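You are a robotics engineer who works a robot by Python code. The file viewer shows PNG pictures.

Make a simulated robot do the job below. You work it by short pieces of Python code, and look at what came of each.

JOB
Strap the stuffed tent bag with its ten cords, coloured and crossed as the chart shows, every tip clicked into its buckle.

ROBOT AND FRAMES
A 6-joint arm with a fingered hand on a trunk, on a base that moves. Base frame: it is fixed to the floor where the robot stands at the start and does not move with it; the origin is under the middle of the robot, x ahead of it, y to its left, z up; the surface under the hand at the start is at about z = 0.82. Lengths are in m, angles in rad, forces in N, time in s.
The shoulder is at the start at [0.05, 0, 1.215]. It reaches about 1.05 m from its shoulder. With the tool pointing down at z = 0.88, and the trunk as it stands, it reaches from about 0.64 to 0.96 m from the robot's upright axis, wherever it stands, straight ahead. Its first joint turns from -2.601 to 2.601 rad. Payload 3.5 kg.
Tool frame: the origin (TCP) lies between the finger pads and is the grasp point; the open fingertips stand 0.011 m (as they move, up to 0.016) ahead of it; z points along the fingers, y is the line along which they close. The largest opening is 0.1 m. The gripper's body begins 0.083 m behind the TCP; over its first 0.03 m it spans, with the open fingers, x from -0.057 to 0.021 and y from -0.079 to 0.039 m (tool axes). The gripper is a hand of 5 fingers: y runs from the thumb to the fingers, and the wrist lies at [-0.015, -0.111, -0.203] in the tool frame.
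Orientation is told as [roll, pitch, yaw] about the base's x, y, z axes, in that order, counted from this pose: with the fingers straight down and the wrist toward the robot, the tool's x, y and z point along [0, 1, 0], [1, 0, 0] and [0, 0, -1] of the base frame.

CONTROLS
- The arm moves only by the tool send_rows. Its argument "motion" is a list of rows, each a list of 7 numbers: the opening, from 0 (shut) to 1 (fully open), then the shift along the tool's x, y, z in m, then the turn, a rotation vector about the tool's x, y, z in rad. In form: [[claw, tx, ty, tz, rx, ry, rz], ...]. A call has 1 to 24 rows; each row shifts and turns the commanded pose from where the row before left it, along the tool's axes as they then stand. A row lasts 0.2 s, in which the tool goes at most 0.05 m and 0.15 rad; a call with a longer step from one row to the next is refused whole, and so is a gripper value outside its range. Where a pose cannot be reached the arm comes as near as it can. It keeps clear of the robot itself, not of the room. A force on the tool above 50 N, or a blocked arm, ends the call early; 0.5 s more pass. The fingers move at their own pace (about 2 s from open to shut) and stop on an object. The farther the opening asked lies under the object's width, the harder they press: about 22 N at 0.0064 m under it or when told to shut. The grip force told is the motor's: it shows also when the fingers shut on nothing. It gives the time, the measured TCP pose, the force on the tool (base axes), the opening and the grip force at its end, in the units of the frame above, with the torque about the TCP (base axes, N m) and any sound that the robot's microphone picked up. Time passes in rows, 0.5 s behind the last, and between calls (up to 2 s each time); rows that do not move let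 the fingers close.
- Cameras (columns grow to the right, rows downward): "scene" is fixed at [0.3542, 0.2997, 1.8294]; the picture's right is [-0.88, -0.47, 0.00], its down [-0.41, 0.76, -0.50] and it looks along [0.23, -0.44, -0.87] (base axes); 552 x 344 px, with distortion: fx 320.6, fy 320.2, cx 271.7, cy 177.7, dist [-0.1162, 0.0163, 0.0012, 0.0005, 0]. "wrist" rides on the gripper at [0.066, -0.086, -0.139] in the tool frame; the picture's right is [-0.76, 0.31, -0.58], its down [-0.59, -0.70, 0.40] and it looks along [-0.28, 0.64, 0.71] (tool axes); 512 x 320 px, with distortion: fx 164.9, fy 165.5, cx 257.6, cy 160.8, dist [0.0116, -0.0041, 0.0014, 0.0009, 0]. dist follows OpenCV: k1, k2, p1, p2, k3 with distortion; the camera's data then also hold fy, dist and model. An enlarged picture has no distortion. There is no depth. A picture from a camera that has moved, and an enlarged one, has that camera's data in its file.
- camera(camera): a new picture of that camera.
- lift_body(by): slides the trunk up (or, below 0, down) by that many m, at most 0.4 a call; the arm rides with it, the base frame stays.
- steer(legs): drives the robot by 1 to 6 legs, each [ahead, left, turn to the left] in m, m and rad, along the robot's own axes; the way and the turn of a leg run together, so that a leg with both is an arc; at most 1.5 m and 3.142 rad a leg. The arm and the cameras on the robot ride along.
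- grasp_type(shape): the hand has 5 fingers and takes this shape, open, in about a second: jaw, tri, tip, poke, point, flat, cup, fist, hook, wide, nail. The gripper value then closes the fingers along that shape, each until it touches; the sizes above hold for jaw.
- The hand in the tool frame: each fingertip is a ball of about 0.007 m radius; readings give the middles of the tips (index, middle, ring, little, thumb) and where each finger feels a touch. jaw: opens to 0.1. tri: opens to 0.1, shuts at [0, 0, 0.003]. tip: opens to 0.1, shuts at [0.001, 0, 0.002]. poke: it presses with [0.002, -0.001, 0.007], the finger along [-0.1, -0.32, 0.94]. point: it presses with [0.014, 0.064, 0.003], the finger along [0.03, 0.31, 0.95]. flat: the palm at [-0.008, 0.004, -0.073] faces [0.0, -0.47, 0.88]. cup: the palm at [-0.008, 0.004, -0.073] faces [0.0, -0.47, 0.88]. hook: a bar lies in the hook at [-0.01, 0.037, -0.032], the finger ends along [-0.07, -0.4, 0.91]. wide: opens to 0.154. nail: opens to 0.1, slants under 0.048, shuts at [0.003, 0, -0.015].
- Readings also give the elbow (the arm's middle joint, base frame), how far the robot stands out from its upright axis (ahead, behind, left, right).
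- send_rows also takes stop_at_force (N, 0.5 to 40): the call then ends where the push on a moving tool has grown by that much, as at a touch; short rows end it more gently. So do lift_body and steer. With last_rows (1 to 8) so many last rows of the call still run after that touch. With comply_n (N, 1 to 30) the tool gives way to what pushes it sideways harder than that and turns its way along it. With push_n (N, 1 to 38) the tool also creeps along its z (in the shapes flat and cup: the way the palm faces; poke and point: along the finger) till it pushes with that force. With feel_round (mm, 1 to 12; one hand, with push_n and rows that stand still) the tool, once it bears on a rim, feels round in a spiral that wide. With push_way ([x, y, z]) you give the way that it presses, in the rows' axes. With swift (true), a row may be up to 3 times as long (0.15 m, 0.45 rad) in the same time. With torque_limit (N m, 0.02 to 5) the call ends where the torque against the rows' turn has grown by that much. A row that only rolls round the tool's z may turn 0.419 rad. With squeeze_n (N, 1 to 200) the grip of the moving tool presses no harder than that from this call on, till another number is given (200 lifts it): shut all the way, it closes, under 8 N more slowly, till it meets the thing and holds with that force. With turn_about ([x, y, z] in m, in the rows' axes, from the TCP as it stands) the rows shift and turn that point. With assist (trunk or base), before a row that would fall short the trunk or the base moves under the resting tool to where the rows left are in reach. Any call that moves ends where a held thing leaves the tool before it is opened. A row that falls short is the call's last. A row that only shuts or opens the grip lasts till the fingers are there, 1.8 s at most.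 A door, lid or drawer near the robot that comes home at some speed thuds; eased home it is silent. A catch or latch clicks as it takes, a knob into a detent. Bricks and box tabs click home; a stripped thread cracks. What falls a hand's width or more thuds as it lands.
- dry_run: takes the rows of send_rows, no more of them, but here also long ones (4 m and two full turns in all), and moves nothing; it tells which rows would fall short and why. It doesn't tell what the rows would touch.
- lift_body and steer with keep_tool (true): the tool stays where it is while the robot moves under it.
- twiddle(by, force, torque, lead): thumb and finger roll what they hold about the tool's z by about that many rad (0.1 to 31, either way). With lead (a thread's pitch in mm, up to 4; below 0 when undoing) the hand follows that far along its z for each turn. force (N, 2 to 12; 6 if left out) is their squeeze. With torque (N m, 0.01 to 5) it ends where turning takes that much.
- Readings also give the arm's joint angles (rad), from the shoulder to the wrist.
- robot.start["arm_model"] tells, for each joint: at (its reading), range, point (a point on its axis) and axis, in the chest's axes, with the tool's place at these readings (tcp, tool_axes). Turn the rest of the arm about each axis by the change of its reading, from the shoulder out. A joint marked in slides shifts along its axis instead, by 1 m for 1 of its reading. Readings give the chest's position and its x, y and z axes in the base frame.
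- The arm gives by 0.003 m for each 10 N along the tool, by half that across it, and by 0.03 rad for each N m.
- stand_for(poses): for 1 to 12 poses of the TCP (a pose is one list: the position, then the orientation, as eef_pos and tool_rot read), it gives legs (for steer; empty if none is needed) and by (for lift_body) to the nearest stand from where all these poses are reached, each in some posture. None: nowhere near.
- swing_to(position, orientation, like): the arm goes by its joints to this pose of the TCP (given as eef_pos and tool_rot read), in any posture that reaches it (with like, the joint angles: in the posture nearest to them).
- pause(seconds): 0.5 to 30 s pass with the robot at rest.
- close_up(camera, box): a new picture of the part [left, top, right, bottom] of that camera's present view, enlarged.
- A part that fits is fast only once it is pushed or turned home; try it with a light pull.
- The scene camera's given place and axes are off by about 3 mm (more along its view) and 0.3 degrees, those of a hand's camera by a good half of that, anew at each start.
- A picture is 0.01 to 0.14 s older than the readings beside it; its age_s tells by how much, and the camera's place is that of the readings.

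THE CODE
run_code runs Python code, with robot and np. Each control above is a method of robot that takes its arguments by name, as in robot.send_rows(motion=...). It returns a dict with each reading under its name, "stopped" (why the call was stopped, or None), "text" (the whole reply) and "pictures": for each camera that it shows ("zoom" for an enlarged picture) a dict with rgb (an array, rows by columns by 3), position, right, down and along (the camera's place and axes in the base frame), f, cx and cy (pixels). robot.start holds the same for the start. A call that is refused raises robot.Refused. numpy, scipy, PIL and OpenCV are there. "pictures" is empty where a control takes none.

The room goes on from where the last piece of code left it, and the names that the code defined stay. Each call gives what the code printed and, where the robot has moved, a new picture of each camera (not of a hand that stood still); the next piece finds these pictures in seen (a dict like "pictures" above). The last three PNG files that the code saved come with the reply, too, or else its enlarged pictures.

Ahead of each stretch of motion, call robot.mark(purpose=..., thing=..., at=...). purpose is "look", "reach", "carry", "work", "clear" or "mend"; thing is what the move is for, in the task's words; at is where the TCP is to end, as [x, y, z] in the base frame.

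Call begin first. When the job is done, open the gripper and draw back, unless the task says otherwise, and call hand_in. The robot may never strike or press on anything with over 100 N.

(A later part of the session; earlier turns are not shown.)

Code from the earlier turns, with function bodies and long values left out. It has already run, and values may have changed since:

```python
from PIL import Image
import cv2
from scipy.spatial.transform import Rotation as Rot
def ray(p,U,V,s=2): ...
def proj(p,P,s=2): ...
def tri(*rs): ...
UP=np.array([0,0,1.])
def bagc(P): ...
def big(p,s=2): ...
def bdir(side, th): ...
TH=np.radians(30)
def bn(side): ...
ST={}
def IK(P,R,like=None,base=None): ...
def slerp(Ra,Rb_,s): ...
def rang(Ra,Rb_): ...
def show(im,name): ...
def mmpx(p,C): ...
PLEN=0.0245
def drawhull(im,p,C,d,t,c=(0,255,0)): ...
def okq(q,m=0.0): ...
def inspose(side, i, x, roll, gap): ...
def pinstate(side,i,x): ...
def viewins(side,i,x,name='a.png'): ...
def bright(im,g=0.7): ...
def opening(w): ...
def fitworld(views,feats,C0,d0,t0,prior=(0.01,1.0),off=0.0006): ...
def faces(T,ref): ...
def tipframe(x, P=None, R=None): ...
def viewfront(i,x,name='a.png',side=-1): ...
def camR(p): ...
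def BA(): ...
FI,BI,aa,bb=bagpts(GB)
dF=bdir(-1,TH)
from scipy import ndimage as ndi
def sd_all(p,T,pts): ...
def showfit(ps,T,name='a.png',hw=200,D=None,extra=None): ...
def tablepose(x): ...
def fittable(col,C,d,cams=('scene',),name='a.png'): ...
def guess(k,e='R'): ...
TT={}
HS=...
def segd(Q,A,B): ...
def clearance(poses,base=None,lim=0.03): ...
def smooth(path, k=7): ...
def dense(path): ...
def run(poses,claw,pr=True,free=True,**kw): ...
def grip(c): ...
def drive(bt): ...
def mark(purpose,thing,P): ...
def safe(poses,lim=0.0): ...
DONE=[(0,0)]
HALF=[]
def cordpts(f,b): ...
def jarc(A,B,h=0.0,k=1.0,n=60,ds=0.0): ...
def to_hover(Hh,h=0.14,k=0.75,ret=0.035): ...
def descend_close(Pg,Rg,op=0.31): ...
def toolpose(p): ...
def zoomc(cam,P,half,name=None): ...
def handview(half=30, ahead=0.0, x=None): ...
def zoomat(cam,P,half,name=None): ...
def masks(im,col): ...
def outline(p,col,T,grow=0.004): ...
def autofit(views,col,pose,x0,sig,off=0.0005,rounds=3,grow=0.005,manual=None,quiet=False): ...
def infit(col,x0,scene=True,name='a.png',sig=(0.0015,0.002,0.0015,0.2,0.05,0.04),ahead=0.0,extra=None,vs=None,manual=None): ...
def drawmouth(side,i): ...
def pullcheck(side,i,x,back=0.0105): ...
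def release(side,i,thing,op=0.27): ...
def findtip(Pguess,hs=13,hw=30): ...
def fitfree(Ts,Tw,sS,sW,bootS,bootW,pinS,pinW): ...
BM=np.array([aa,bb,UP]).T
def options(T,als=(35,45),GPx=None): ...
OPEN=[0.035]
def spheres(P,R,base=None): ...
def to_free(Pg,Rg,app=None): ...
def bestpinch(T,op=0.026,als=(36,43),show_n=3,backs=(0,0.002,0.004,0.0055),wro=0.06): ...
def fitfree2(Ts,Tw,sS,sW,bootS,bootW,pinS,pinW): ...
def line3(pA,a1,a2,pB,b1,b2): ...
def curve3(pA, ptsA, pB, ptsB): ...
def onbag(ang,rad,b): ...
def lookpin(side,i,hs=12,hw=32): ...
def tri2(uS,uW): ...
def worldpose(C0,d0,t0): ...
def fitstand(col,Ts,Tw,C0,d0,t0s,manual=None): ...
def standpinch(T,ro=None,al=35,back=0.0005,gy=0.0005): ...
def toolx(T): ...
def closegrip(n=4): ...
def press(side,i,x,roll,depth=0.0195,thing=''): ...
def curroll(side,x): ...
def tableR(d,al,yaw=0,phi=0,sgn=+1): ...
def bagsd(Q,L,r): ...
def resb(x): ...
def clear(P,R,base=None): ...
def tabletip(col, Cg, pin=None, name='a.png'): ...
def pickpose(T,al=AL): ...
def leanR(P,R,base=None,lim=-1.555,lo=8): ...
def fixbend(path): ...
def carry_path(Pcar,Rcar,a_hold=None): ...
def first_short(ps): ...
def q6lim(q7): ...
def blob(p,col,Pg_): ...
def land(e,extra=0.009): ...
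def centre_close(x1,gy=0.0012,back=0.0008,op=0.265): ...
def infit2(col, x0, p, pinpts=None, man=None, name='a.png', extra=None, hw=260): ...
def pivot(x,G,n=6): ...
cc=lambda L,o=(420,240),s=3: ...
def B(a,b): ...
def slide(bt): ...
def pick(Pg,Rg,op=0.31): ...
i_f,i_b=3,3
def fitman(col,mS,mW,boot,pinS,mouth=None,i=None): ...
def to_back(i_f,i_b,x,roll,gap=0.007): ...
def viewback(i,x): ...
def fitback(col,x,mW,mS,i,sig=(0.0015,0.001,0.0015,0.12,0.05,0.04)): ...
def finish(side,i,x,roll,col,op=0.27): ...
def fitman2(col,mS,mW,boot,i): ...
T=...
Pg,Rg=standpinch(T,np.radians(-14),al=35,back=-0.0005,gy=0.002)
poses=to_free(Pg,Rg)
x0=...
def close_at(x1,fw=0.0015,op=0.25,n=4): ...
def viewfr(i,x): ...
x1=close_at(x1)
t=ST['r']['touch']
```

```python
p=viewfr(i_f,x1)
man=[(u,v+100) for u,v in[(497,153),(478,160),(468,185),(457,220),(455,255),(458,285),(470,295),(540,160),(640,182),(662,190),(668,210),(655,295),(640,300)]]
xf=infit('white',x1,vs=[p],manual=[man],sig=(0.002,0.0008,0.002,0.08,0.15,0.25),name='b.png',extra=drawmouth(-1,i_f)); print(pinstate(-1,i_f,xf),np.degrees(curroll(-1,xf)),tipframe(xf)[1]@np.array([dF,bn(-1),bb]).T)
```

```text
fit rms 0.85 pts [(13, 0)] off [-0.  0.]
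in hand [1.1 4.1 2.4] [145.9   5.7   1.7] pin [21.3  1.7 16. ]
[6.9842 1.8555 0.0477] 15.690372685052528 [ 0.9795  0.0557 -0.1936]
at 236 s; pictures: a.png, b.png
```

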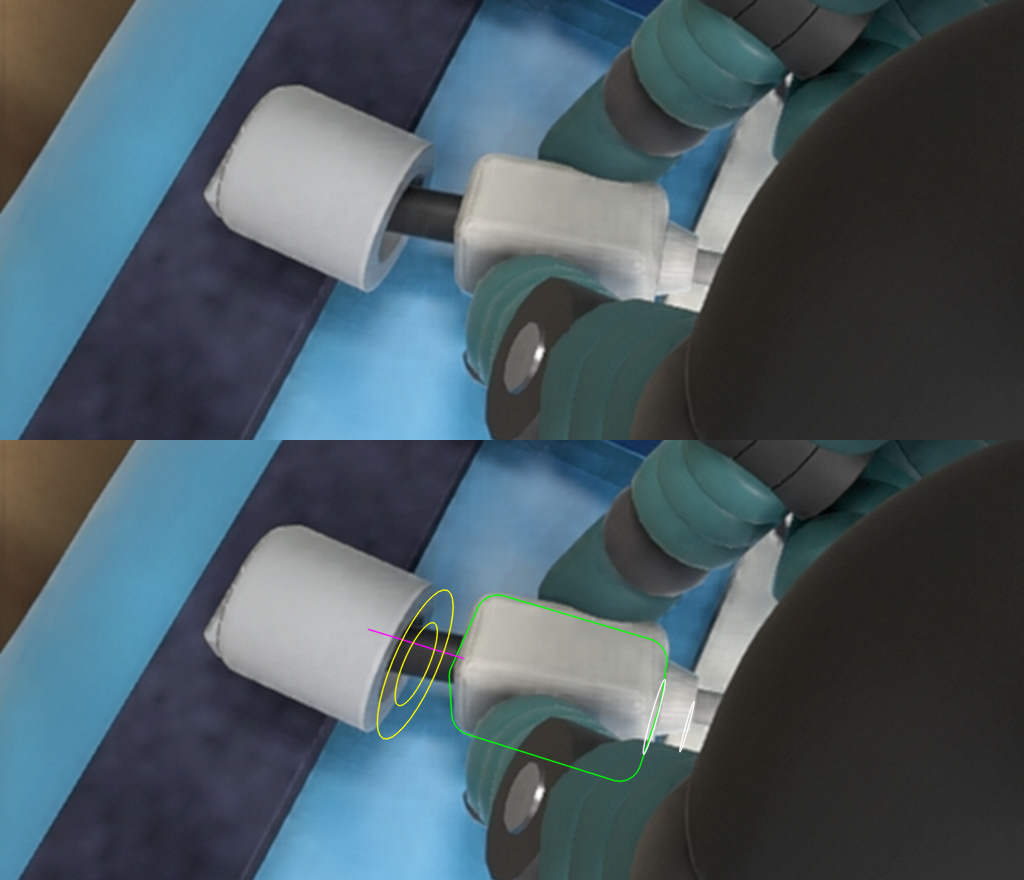

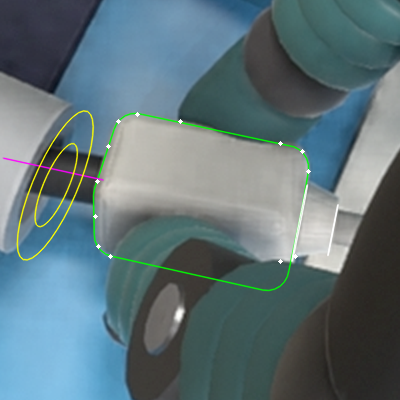

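```python
def press(side,i,x,roll,depth=None,thing=''):
    depth=depth or (0.0195 if side>0 else 0.0205)
    d=bdir(side,TH); g0=-pinstate(side,i,x)[0]/1000
    mark('work','press %s tip into %s buckle %d'%(thing,'back' if side>0 else 'front',i+1),inspose(side,i,x,roll,-0.0125)[0])
    gs=[g for g in(0.0055,0.003,0.0,-0.0035,-0.007,-0.0105,-0.014,-0.017) if g<g0-0.0015]+[-depth]*3
    poses=[inspose(side,i,x,roll,g) for g in gs]; an=rang(ST['cmd'][1],poses[0][1])
    if an>0.09:
        n=int(np.ceil(an/0.1)); G=inspose(side,i,x,roll,g0-0.0005); c,dd,_=tipframe(x,np.zeros(3),np.eye(3)); e=c+dd*PLEN; P0,Rc=ST['cmd']; E0=P0+Rc@e; E1=G[0]+G[1]@e
        poses=[(E0+(E1-E0)*s-slerp(Rc,G[1],s)@e,slerp(Rc,G[1],s)) for s in np.linspace(0,1,n+1)[1:]]+poses
    clearance([inspose(side,i,x,roll,-0.013)],lim=0.01)
    r=run(poses,0,free=False,stop_at_force=26)
    print('pin',pinstate(side,i,x).round(1),'F',(np.array(r.get('mean force',r['ft_force']))@np.array([d,bn(side),bb]).T).round(1)); return r
OPEN[0]=0.02
ok=finish(-1,i_f,xf,np.radians(13),'white',op=0.29); print(ok)
p=viewfr(i_f,xf)
```

```text
clear {'bag': (7, 'itip', 0), 'buckle': (7, 'itip', 0)}
t 238.3 P [-0.0758  0.0647  0.9819] F [ 5.54  0.08 10.28] ff 22.1 q [ 0.052  0.456 -0.833 -1.382] err [ 1.3 -0.4  3.7] 0.008 touch [True, False, False, False, True] ['heard: snap']
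pin [16.6  0.5 -0.2] F [-11.7   0.4   0.6]
pull: pin [12.9  0.8 -1.2] F [ 1.7  2.3 -2.8] None
False
at 239 s; pictures: scene, wrist, a.png
```

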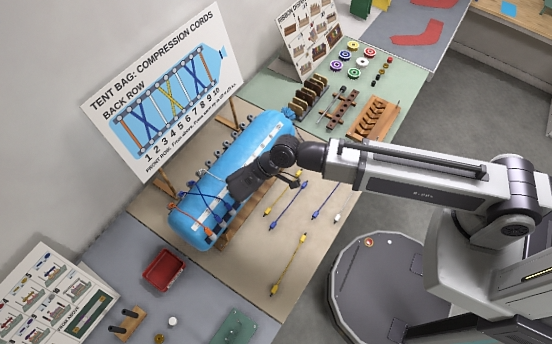

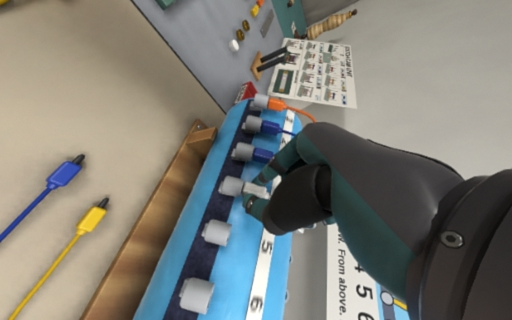

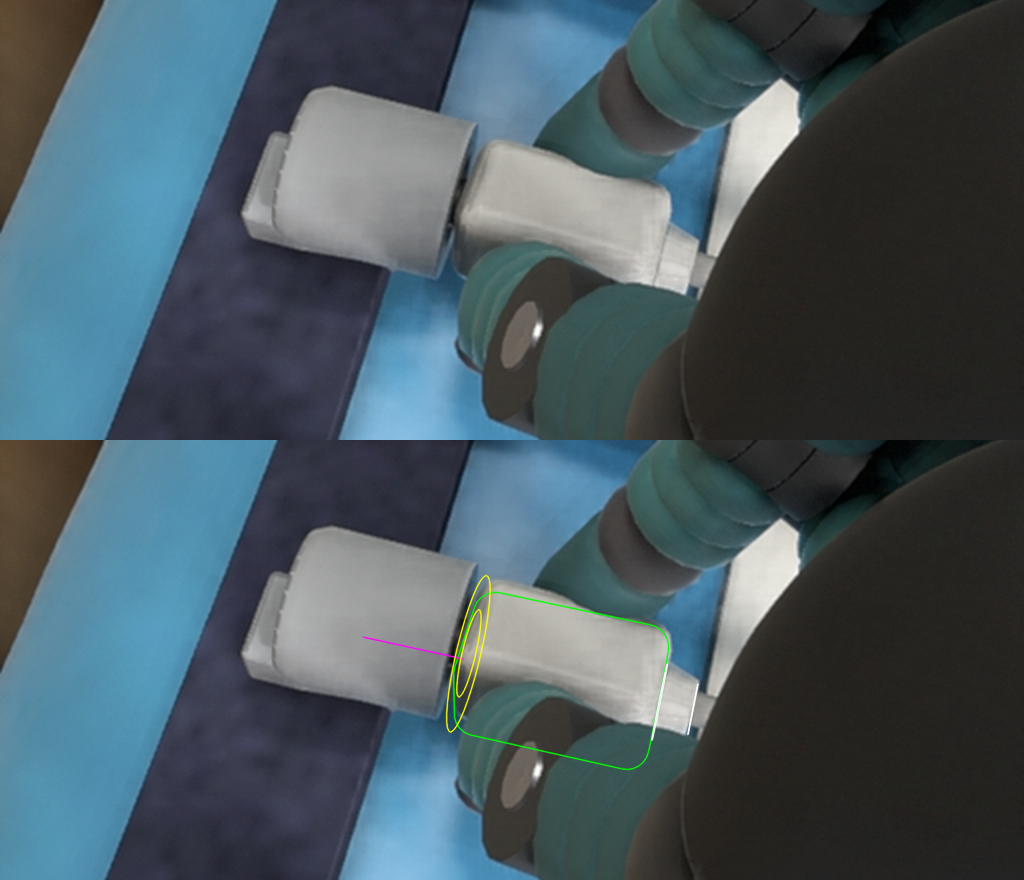

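```python
P0,Rc=ST['cmd']; r=run([(P0-dF*0.0022,Rc)]*3,0,free=False); f=np.array(r['mean force'])@dF; print(f,pinstate(-1,i_f,xf))
if f>2.5:
    release(-1,i_f,'white',0.29); HALF.clear(); DONE.append((3,3))
def finish(side,i,x,roll,col,op=0.27):
    r=press(side,i,x,roll,thing=col)
    if 'snap' not in str(r.get('heard')): return False
    f=pullcheck(side,i,x,0.0115 if side>0 else 0.013)
    if f<1.5: return False
    release(side,i,col,op); return True
```

```text
t 240.1 P [-0.0725  0.0624  0.9871] F [-4.27 -2.28 -3.02] ff 22.1 q [ 0.056  0.445 -0.857 -1.379] err [-2.1 -2.4 -2.6] 0.01 touch [True, False, False, False, True] []
4.627304237212126 [10.4961  0.4429 -2.8075]
t 242.7 P [-0.0728  0.0633  0.9846] F [-0.27 -0.12 -0.02] ff 0.1 q [ 0.056  0.442 -0.859 -1.381] err [-2.3 -1.5 -5.1] 0.018 touch [] []
at 243 s; pictures: scene, wrist
```

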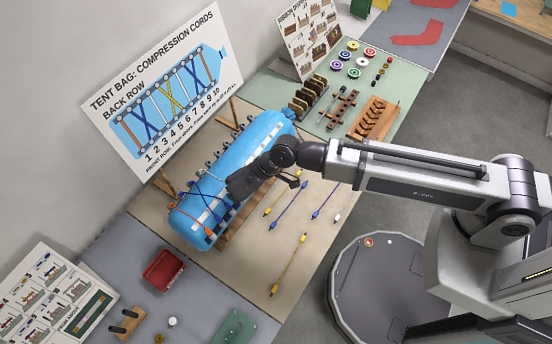

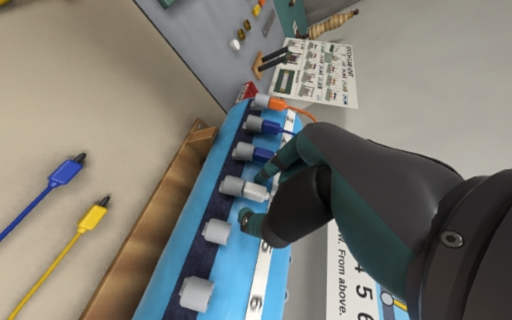

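```python
def go_hover(T,thing,h=0.14,k=0.75,op0=0.29):
    global Pg,Rg
    Pg,Rg=pickpose(T); Hh=(Pg-Rg[:,2]*0.012+UP*0.014,Rg); OPEN[0]=0.029
    poses=to_hover(Hh,h,k); clearance([(Pg,Rg)]); print(IK(Pg,Rg,like=np.array([0,1.2,0,0.1,-0.9,-1.5,1])).round(3))
    if safe(poses,0.0):
        mark('reach',thing,Pg); run(poses,[op0]*2+[0.31]*(len(poses)-2))
        p=handview(45); im=bright(big(p),0.9); drawhull(im,p,*T); show(im,'a.png'); return p
T=TT['Y2']; p=go_hover(T,'first yellow cord')
```

```text
clear {'table': (2, 'itip', 0)}
[-0.825  1.071  0.     0.022 -1.067 -1.364  0.931]
n 14 bad [] min [ 1.116  0.018 -1.055 -1.397 -1.357] max [ 1.583  0.047  0.426 -0.881  0.897] maxstep 0.22
clear {'table': (23, 'itip', 13), 'bag': (21, 'itip', 0), 'buckle': (18, 'itip', 0), 'blocks': (3, 'itip', 0), 'cords': (10, 'itip', 0)}
t 245.8 P [-0.2851  0.0387  0.8581] F [0.  0.2 0.3] ff 0.1 q [ 0.021 -1.049 -1.396  0.897] err [2.8 4.1 4.5] 0.019 touch [] []
at 246 s; pictures: scene, wrist, a.png
```

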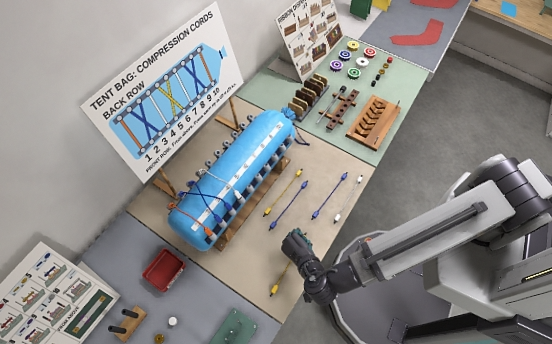

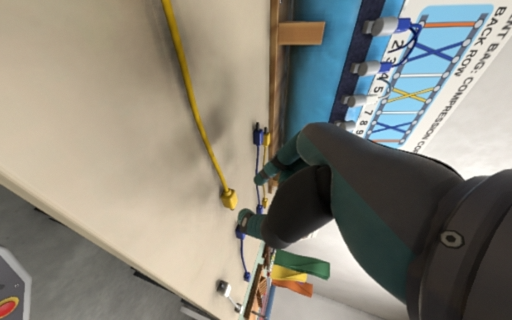

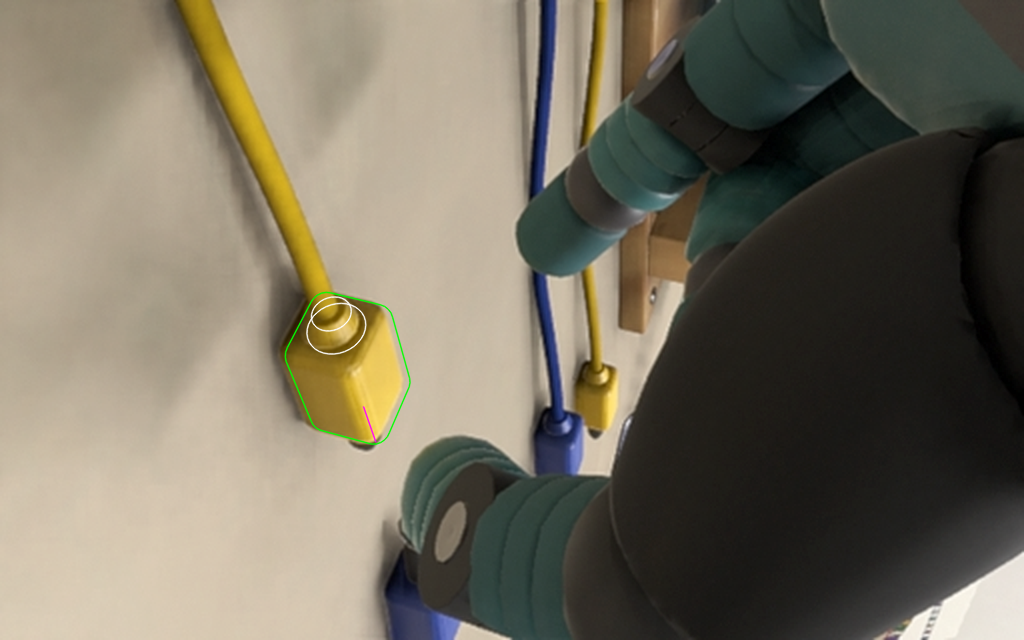

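```python
def release(side,i,thing,op=0.27):
    mark('clear','%s tip in %s buckle %d'%(thing,'back' if side>0 else 'front',i+1),ST['P']-ST['R'][:,2]*0.035)
    r=run([ST['cmd']],op,free=False)
    if side>0: HALF.append(i)
    return r
r=pick(Pg,Rg)
x0=toolx(T); t=r['touch']; x0[1]=(t[0][1]+t[4][1])/2; print(x0[:3]*1000,np.degrees(x0[3:]))
xh=infit('yellow',x0,scene=False,sig=(0.0015,0.0008,0.0015,0.04,0.05,0.04))
```

```text
t 249.3 P [-0.2873  0.0255  0.8322] F [ 0.04 -0.2   0.32] ff 22.2 q [ 0.026 -1.061 -1.37   0.922] err [-0.6  0.4  0.3] 0.006 touch [True, False, False, False, True] []
([0.0007, 0.0085, 0.0032], [0.0005, -0.0048, 0.0026]) [0.0004, 0.0129, 0.0028] [0.0002, -0.0093, 0.0013]
[1.8583 1.85   4.3145] [50.1329  0.1816  0.2865]
fit rms 2.61 pts [(61, 51)] off [0. 0.]
in hand [ 6.5  1.8 -0.5] [63.9  0.3 22.3] pin [-4.2  1.9 21.5]
at 249 s; pictures: scene, wrist, a.png
```

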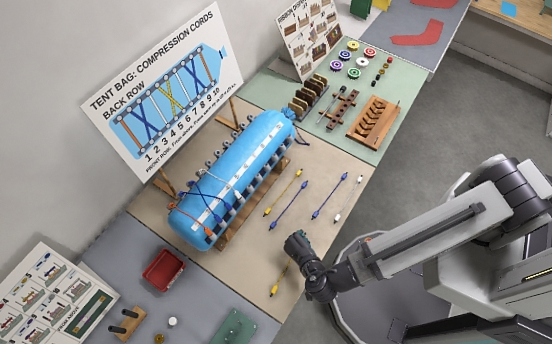

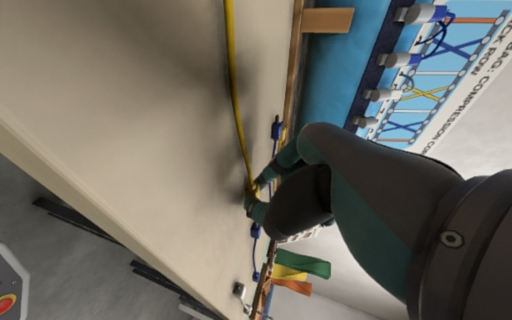

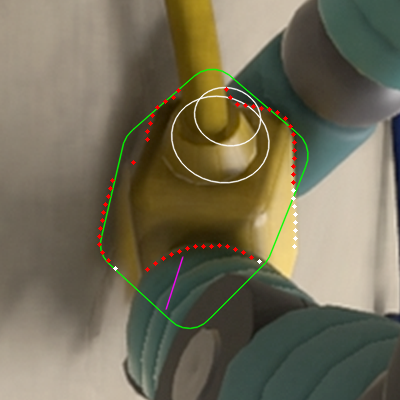

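```python
def carry(col,i_f,i_b,x,roll,HG,a_hold=None):
    Ppre,Rpre=inspose(1,i_b,x,roll,0.009); Pcar=FI[i_f]-BM@HG+UP*0.022
    Rcar=leanR(Pcar,Rpre,lim=-1.52); poses=carry_path(Pcar,Rcar,a_hold); OPEN[0]=0.014
    print('insert q',IK(*inspose(1,i_b,x,roll,-0.0195),like=np.array([0,1.55,0,0.3,0.7,-1.5,-1.3])).round(3))
    if safe(poses,0.0):
        mark('carry','%s cord over the bag, free pin to front buckle %d'%(col,i_f+1),Pcar)
        r=run(poses+[poses[-1]]*3,0); print(r['touch'][0],r['touch'][4]); return r
xh=np.array([0.0021,0.002,0.004,np.radians(49),np.radians(1),0]); i_f,i_b=4,5; col='yellow'; roll=np.radians(18)
r=carry(col,i_f,i_b,xh,roll,np.array([-0.092,0.045,-0.128]),a_hold=-0.24)
```

```text
lean 8.0
insert q [ 0.078  1.497  0.     0.296  0.815 -1.471 -1.282]
n 21 bad [] min [ 1.108  0.013 -1.058 -1.736 -1.233] max [ 1.764  0.21   0.807 -1.377  0.891] maxstep 0.16
clear {'table': (21, 'itip', 0)}
t 254.2 P [ 0.0151 -0.0228  1.12  ] F [ 0.32  0.   -0.26] ff 22.5 q [ 0.211  0.806 -1.501 -1.227] err [ 1.3 -1.  -2.1] 0.007 touch [True, False, False, False, True] []
[0.0005, 0.0089, 0.0035] [0.0009, -0.0055, 0.0016]
at 254 s; pictures: scene, wrist
```

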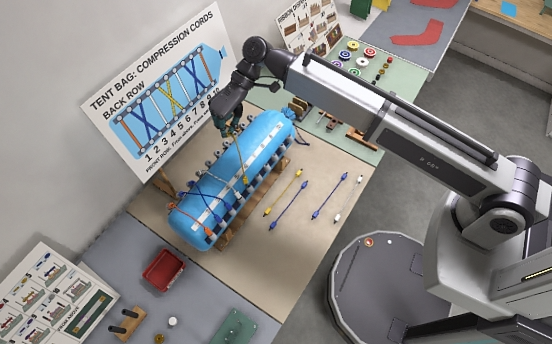

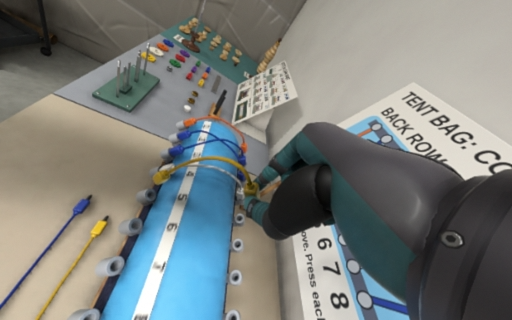

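```python
Ts,Tw=lookpin(-1,i_f,hs=14,hw=36)
```

```text
at 257 s; pictures: a.png
```

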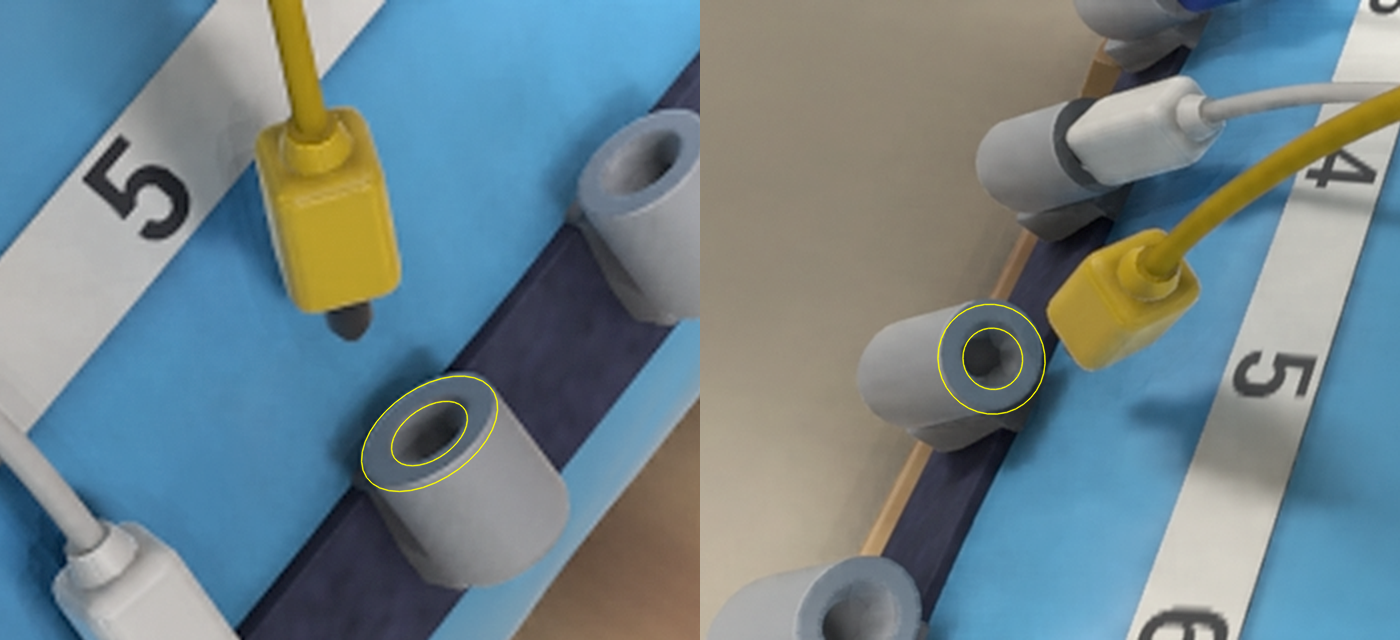

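```python
def fitman(col,mS,mW,boot,pinS,mouth=None,i=None):
    mS=mS and [(u+200,v) for u,v in mS]; mW=mW and [(u-550,v) for u,v in mW]
    Pb,e=tri2(*boot); o,dr=ray(Ts,pinS[0]+200,pinS[1]); ss=np.linspace(0.6,1.2,3000); Q=o+dr*ss[:,None]/np.linalg.norm(dr); k=np.abs(np.linalg.norm(Q-Pb,axis=1)-0.0405)+(Q[:,2]>Pb[2]-0.015); Pe=Q[k.argmin()]
    d0=(Pe-Pb)/np.linalg.norm(Pe-Pb); t0=bn(-1)-d0*(bn(-1)@d0); t0/=np.linalg.norm(t0)
    T=fitstand(col,Ts,Tw,Pb+d0*0.016,d0,[Rot.from_rotvec(d0*np.radians(a)).as_matrix()@t0 for a in(-30,0,30)],manual=[mS,mW])
    M=FI[i] if mouth is None else tri2(*mouth)[0]
    e=(T[0]+T[1]*PLEN-M)@BM; print('mouth',((M-FI[i])@BM*1000).round(1),'pin-mouth',(e*1000).round(1),'pin px',proj(Ts,T[0]+T[1]*PLEN)-[200,0],'hang',((T[0]+T[1]*PLEN-ST['P'])@BM).round(3)); return T,e
T,e=fitman('yellow',None,None,((313,133),(1158,265)),(352,337),mouth=((429,431),(991,354)),i=i_f)
```

```text
res mm 0.38 C [-0.064   0.0201  1.0074] d [-0.1796  0.1051 -0.9781] t [-0.7261  0.6567  0.2039] off [-0.1  1.   0.2  1.1]
mouth [-0.4  0.2  1.1] pin-mouth [10.2 -0.5 10.3] pin px [359.6842 348.3177] hang [-0.083  0.045 -0.138]
at 257 s; pictures: a.png
```

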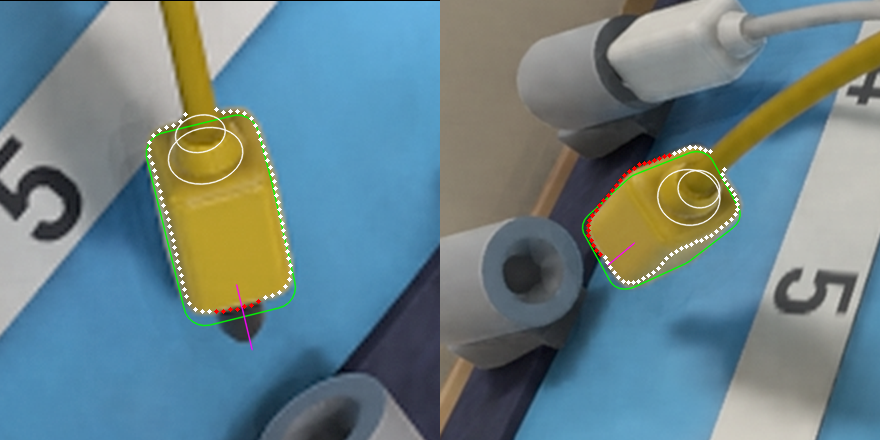

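```python
T,e=fitman('yellow',[(256,150),(262,133),(285,123),(335,108),(355,108),(367,125),(385,185),(395,230),(401,275),(392,292),(350,303),(305,312),(288,298),(274,250),(263,195)],
 [(1047,312),(1053,297),(1075,270),(1092,252),(1125,240),(1158,228),(1192,272),(1199,295),(1180,315),(1140,345),(1095,370),(1080,365),(1060,335)],((313,133),(1158,265)),(352,337),mouth=((429,431),(991,354)),i=i_f)
```

```text
res mm 0.11 C [-0.0639  0.02    1.0091] d [-0.1136  0.0991 -0.9886] t [-0.7691  0.6211  0.1506] off [-0.1  0.  -0.1  0. ]
mouth [-0.4  0.2  1.1] pin-mouth [12.  -0.8 11.7] pin px [348.7108 334.0302] hang [-0.081  0.045 -0.136]
at 257 s; pictures: a.png
```

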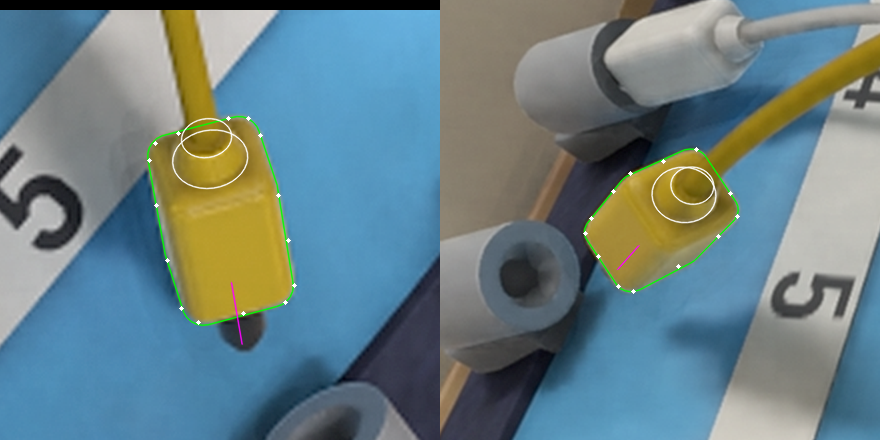

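```python
HANGL=np.array([-0.081,0.045,-0.136])
def land(e,extra=0.009):
    P0,Rc=ST['cmd']; L=P0+BM@np.array([-e[0]+0.0008,-e[1],0]); h=e[2]; z1=max(h-0.010,0)
    ps=[(P0+(L-P0)*s-UP*z1*z,Rc) for s,z in((0.07,0.05),(0.24,0.2),(0.5,0.4),(0.76,0.6),(0.93,0.8),(1,1))]
    ps+=[(L-UP*z,Rc) for z in(z1+(h-z1)*0.35,z1+(h-z1)*0.75,h+0.002)]
    return ps+[(L-UP*(h+extra*0.7)+aa*0.001,Rc),(L-UP*(h+extra)+aa*0.003,Rc)]
def doland(e,col,i):
    poses=land(e)
    if safe(poses,0):
        mark('carry','free %s pin into the funnel of front buckle %d'%(col,i+1),poses[-1][0]); r=run(poses,0)
        return lookpin(-1,i,hs=14,hw=36)
Ts,Tw=doland(e,col,i_f)
```

```text
n 11 bad [] min [ 1.666  0.198  0.807 -1.504 -1.25 ] max [ 1.695  0.21   0.808 -1.483 -1.229] maxstep 0.01
clear {}
t 261.9 P [ 0.0048 -0.0217  1.0997] F [0.4 0.1 0.6] ff 21.4 q [ 0.201  0.806 -1.48  -1.246] err [-1.3 -0.1 -0.9] 0.004 touch [True, False, False, False, True] []
at 262 s; pictures: scene, wrist, a.png
```

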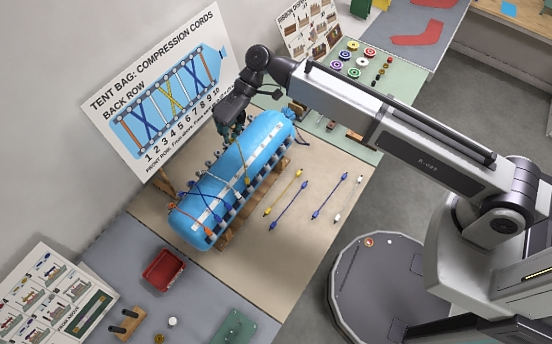

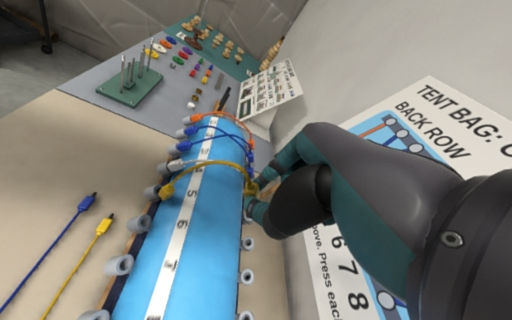

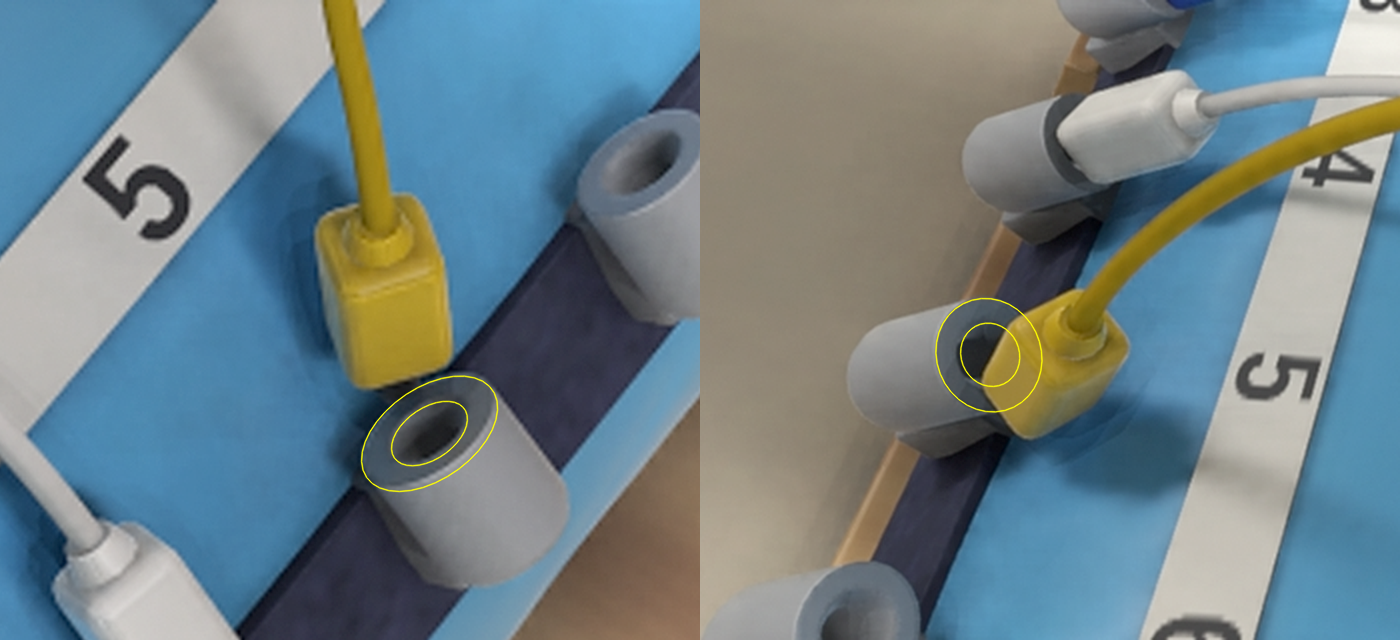

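```python
Ts,Tw=lookpin(-1,i_f,hs=14,hw=36); im=np.array(Image.open('a.png')); show(im,'b.png')
T,e2=fitman('yellow',[(315,235),(320,217),(345,206),(395,194),(412,196),(425,215),(443,260),(449,310),(452,360),(443,373),(405,383),(365,389),(350,378),(333,335),(322,290)],
 [(983,385),(990,355),(1015,320),(1045,303),(1075,289),(1120,330),(1130,352),(1112,378),(1075,410),(1035,438),(1015,432),(995,405)],((377,228),(1086,322)),(400,400),mouth=((429,431),(988,352)),i=i_f)
```

```text
res mm 0.15 C [-0.0688  0.0162  0.9881] d [-0.0611  0.0601 -0.9963] t [-0.7882  0.6095  0.0851] off [0.6 0.1 0.5 0. ]
mouth [-0.3 -0.   0.7] pin-mouth [ 8.3 -5.3 -9.1] pin px [406.187  403.0126] hang [-0.076  0.039 -0.137]
at 262 s; pictures: b.png, a.png
```

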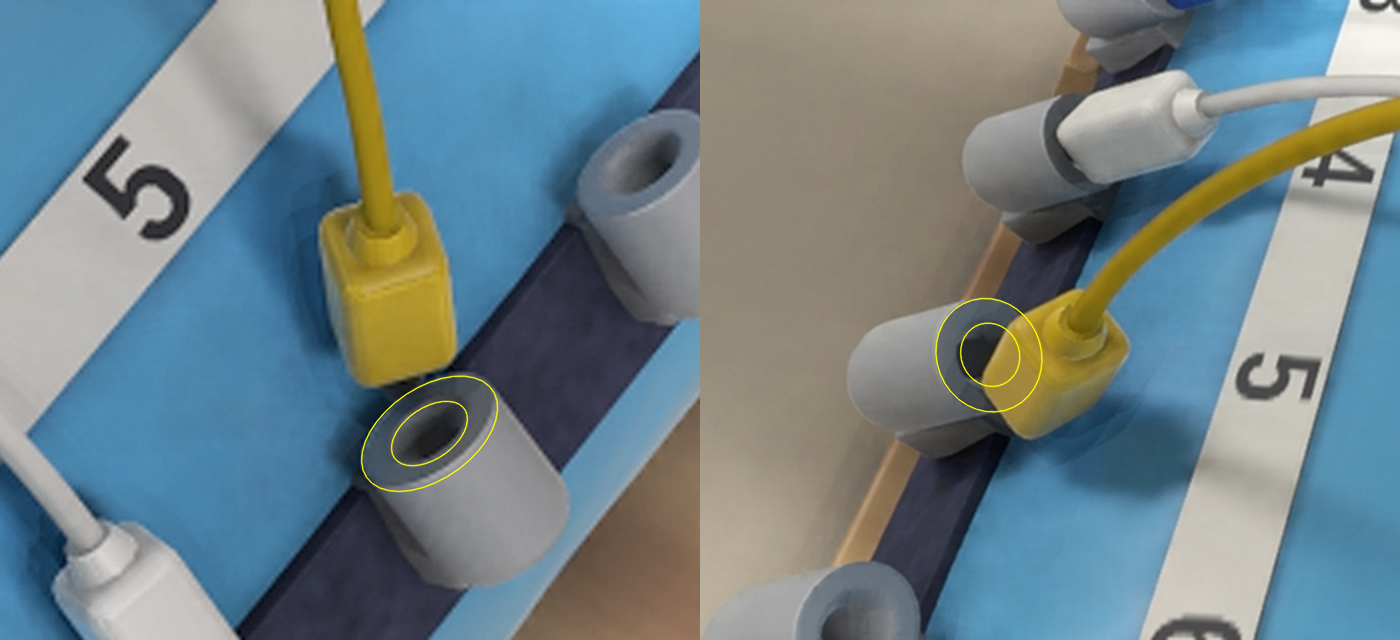

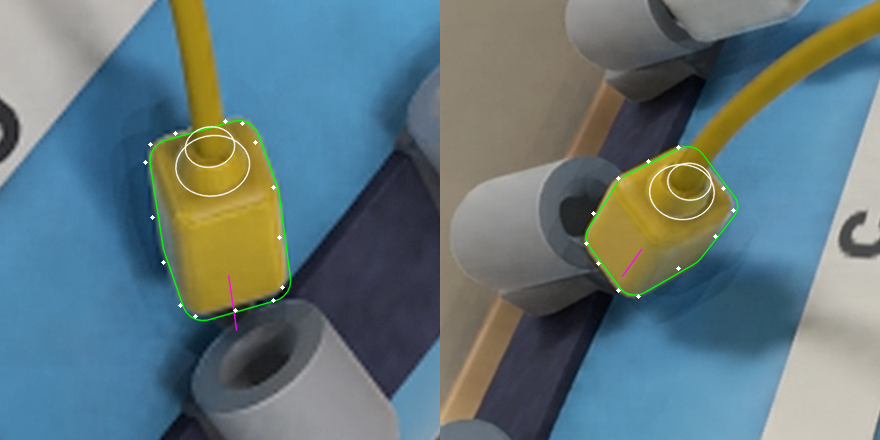

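```python
P0,Rc=ST['cmd']
poses=[(P0+BM@np.array(v),Rc) for v in((0,0,0.002),(0,0,0.007),(-0.0005,0.0003,0.013),(-0.002,0.001,0.017),(-0.004,0.0022,0.019),(-0.006,0.0033,0.02),(-0.007,0.004,0.02),(-0.0073,0.0042,0.02))]
if safe(poses,0):
    mark('mend','free yellow pin back above front buckle 5',poses[-1][0]); r=run(poses,0)
def pinpx(i):
    p=zoomc('scene',FI[i]-dF*0.015,14); im=big(p); m,_=masks(im,col); m=ndi.binary_opening(m,np.ones((41,41))); vv,uu=np.nonzero(m); return np.array([uu.mean(),vv.mean()]) if len(uu) else np.zeros(2)
print(pinpx(i_f))
```

```text
n 8 bad [] min [ 1.668  0.195  0.805 -1.501 -1.246] max [ 1.696  0.201  0.808 -1.486 -1.222] maxstep 0.01
clear {}
t 264.2 P [-0.0009 -0.0184  1.1201] F [-0.7 -0.1  0.9] ff 22.2 q [ 0.195  0.805 -1.496 -1.22 ] err [ 0.7 -1.  -0.1] 0.003 touch [True, False, False, False, True] []
[581.8353 273.7953]
at 265 s; pictures: scene, wrist, 516_zoom.png
```

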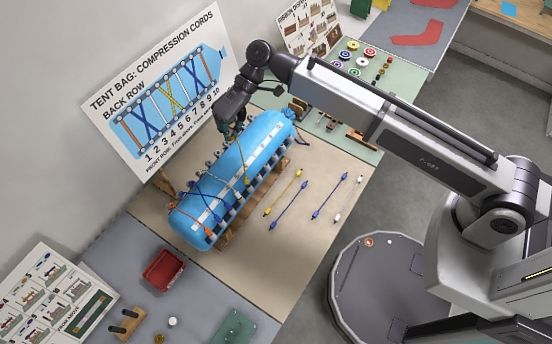

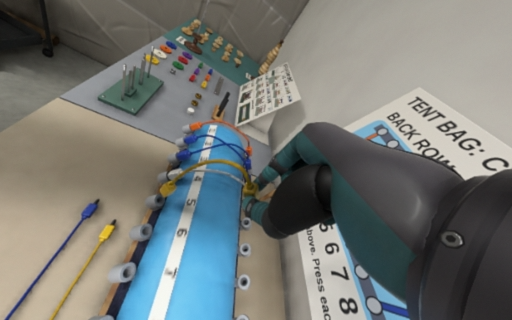

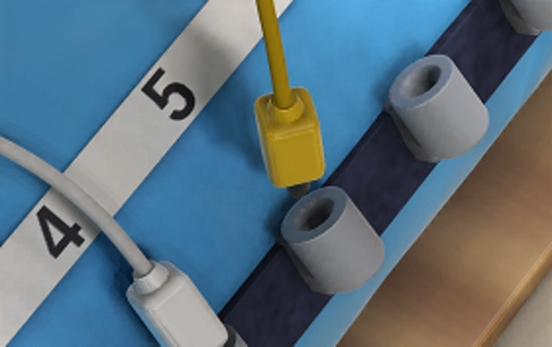

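```python
print(pinpx(i_f)); print(pinpx(i_f))
```

```text
[580.466  295.5656]
[580.5082 295.6534]
at 269 s; pictures: 518_zoom.png, 519_zoom.png
```

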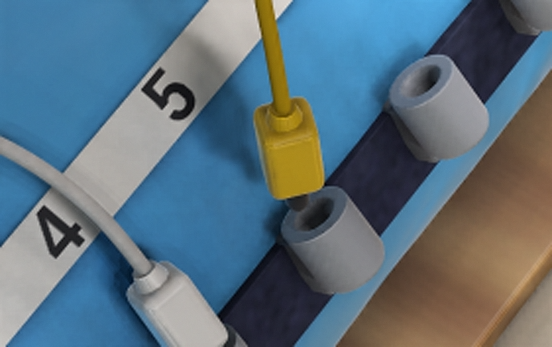

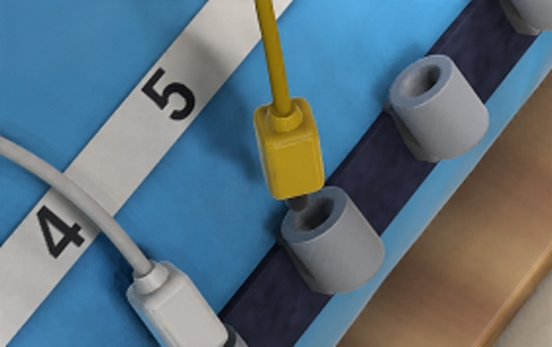

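```python
print(pinpx(i_f)); Ts,Tw=lookpin(-1,i_f,hs=14,hw=36); print(pinpx(i_f))
```

```text
[624.4842 276.2421]
[624.457  276.4547]
at 271 s; pictures: a.png
```

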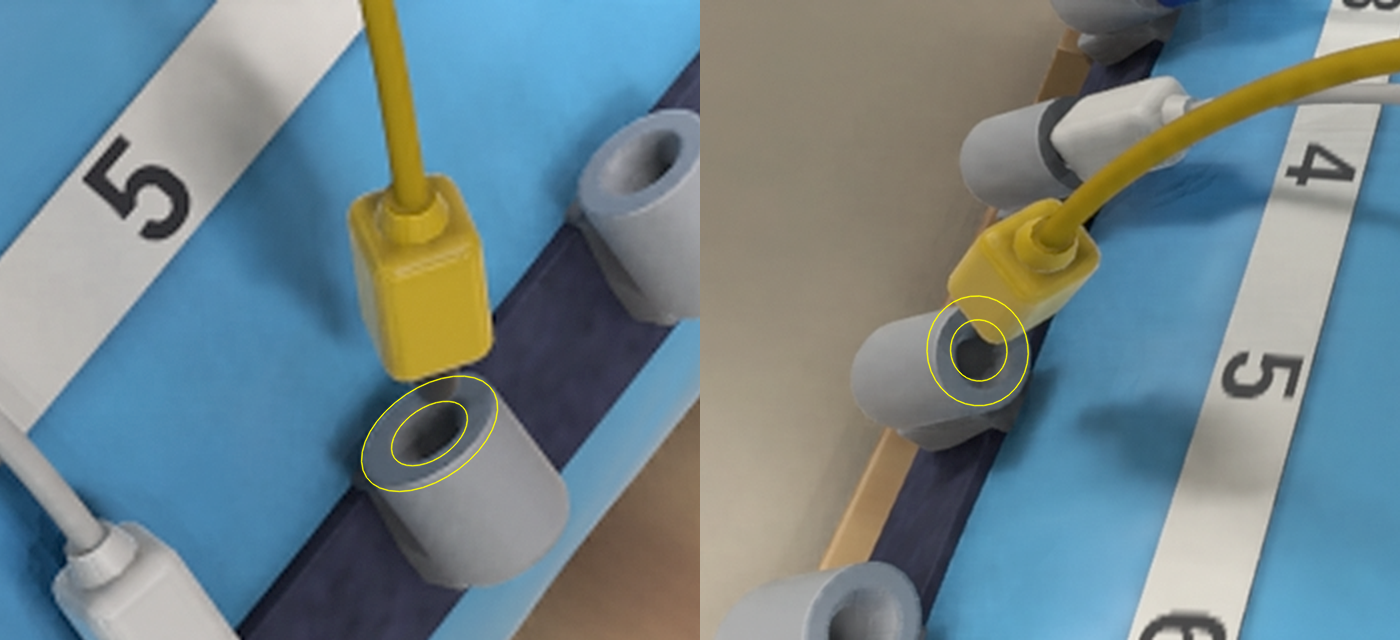

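```python
def blobc(p,col,ref,rad):
    im=big(p); m,_=masks(im,col); reg=np.zeros(m.shape,np.uint8); cv2.circle(reg,tuple(np.round(ref).astype(int)),int(rad),1,-1)
    rr=0.0032/mmpx(p,FI[i_f]+UP*0.03); mm=ndi.binary_fill_holes(m&(reg>0)); mm=ndi.distance_transform_edt(~(ndi.distance_transform_edt(mm)>rr))<=rr
    vv,uu=np.nonzero(mm); return np.array([uu.mean(),vv.mean()])
def trackc(i,col,Cg):
    Q=FI[i]-dF*0.02; a=zoomc('scene',Q,18); b=zoomc('wrist',Q,44)
    us=blobc(a,col,proj(a,Cg),0.026/mmpx(a,Cg)); uw=blobc(b,col,proj(b,Cg),0.026/mmpx(b,Cg))
    return tri(ray(a,*us),ray(b,*uw))[0]
Cg=FI[i_f]+UP*0.036+aa*0.003; L=[]
for k in range(10):
    r=robot.pause(seconds=0.5); C=trackc(i_f,col,Cg); L.append(C); print(r['time_s'],((C-FI[i_f])@BM*1000).round(1))
show(np.zeros((8,8,3),np.uint8),'a.png')
```

```text
271.7 [-0.  -2.3 35.7]
273.5 [ 0.3 -1.9 36.1]
274.0 [ 0.3 -1.9 36.2]
274.5 [ 0.3 -1.9 36.2]
275.0 [ 0.3 -1.9 36.1]
275.5 [ 0.2 -0.1 38.3]
277.1 [ 1.3  3.6 37.3]
277.6 [ 1.3  3.6 37.4]
278.1 [ 1.3  3.6 37.2]
278.6 [ 1.3  3.6 37.2]
at 279 s; pictures: scene, wrist, a.png
```

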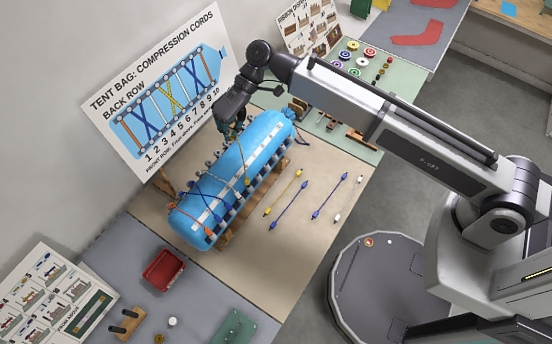

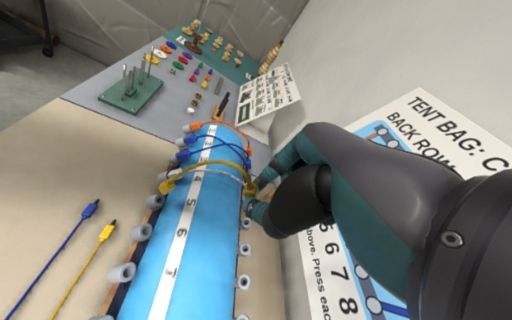

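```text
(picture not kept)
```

```python
DH=BM@np.array([-0.11,0.10,-0.989])
def pinoff(i,col,Cg):
    C=trackc(i,col,Cg); e=(C+DH*PLEN-FI[i])@BM-np.array([-0.0004,0.0002,0.0008]); print('pin-mouth',(e*1000).round(1)); return e,C
e,C=pinoff(i_f,col,Cg); print(ST['cmd'][0]-ST['P'])
P0,Rc=ST['cmd']; L=P0+BM@np.array([-e[0]-0.0003,-e[1],0]); h=e[2]
poses=[(P0+(L-P0)*s-UP*z,Rc) for s,z in((0.15,0.05*h),(0.5,0.2*h),(0.85,0.4*h),(1,0.62*h),(1,0.87*h),(1,h+0.002))]+[(L-UP*(h+0.0063)+aa*0.001,Rc),(L-UP*(h+0.009)+aa*0.003,Rc)]
if np.hypot(e[0],e[1])<0.012 and 0.005<h<0.02:
    mark('carry','free yellow pin into the funnel of front buckle 5',poses[-1][0]); r=run(poses,0)
Ts,Tw=lookpin(-1,i_f,hs=14,hw=36)
```

```text
pin-mouth [-1.   5.9 12.2]
[0. 0. 0.]
t 280.4 P [ 0.004  -0.0238  1.0982] F [ 0.4 -0.1 -0.7] ff 21.6 q [ 0.197  0.808 -1.482 -1.248] err [ 1.7 -0.3 -0.8] 0.002 touch [True, False, False, False, True] []
at 281 s; pictures: scene, wrist, a.png
```

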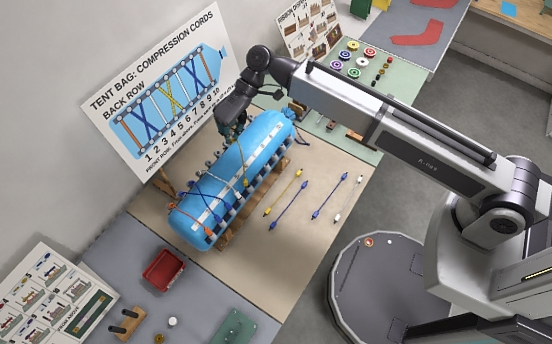

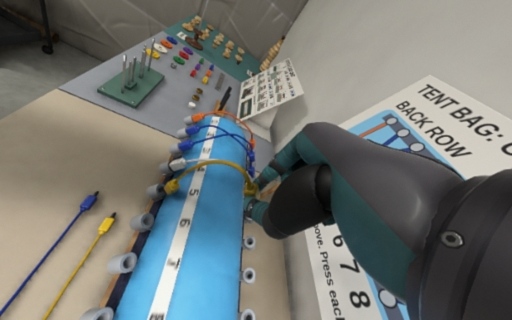

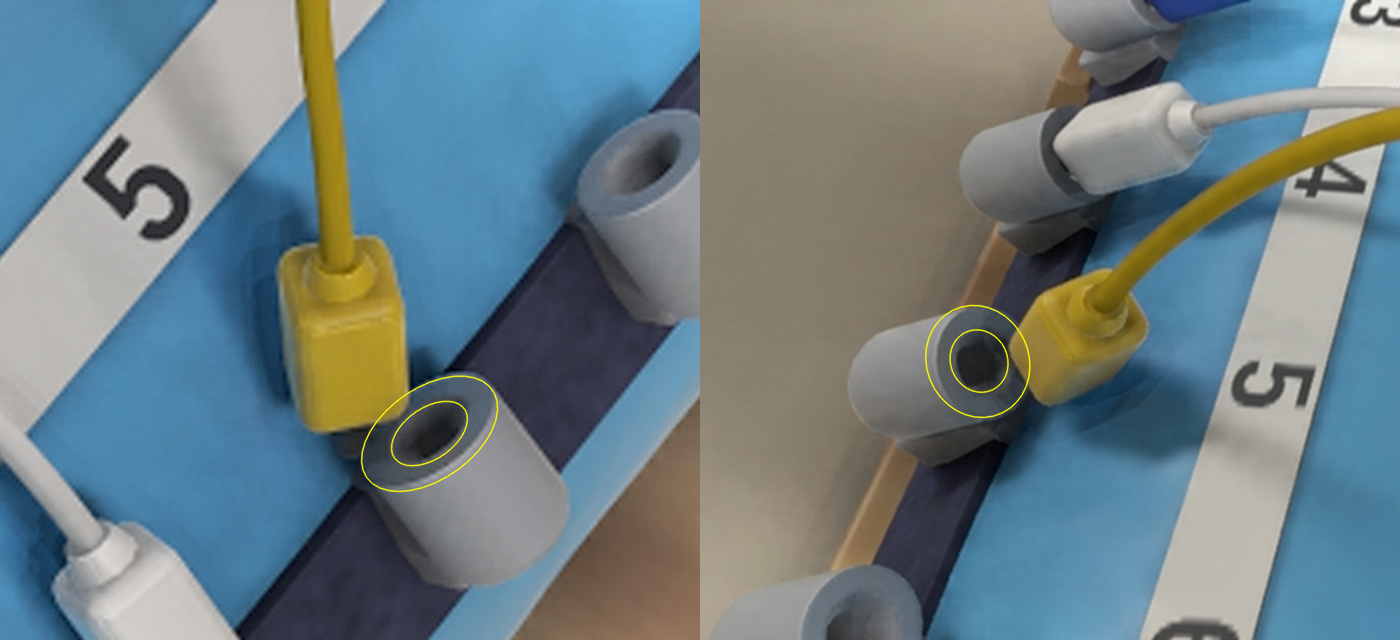

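```python
Ts,Tw=lookpin(-1,i_f,hs=14,hw=36); im=np.array(Image.open('a.png')); show(im,'b.png')
e,C=pinoff(i_f,col,FI[i_f]+UP*0.02+aa*0.008); print(((C-FI[i_f])@BM*1000).round(1),((C-ST['P'])@BM*1000).round(1))
T,e2=fitman('yellow',[(278,265),(285,250),(315,243),(360,237),(380,240),(393,265),(404,310),(407,360),(409,405),(400,418),(360,428),(315,433),(300,420),(290,370),(282,320)],
 [(1010,350),(1018,325),(1035,297),(1065,283),(1102,268),(1138,305),(1148,330),(1130,355),(1095,382),(1055,405),(1038,400),(1020,375)],((339,268),(1105,300)),(347,452),mouth=((429,431),(982,361)),i=i_f)
print(ST['r']['touch'],ST['r']['fingertips'][0],ST['r']['fingertips'][4])
```

```text
pin-mouth [ 8.6  3.3 -9.1]
[10.9  1.  15.9] [ -70.3   47.8 -110.6]
res mm 0.13 C [-0.0666  0.0238  0.9868] d [-0.0586  0.1258 -0.9903] t [-0.7363  0.6645  0.128 ] off [-0.4 -0.1 -0.3  0. ]
mouth [ 0.3 -0.1  0.1] pin-mouth [ 9.9  4.  -9.7] pin px [349.7749 451.8544] hang [-0.071  0.051 -0.136]
[[0.0011, 0.0089, 0.003], None, None, None, [0.0013, -0.0042, 0.0015]] [0.0004, 0.0129, 0.0028] [0.0009, -0.0107, 0.0012]
at 281 s; pictures: b.png, a.png
```

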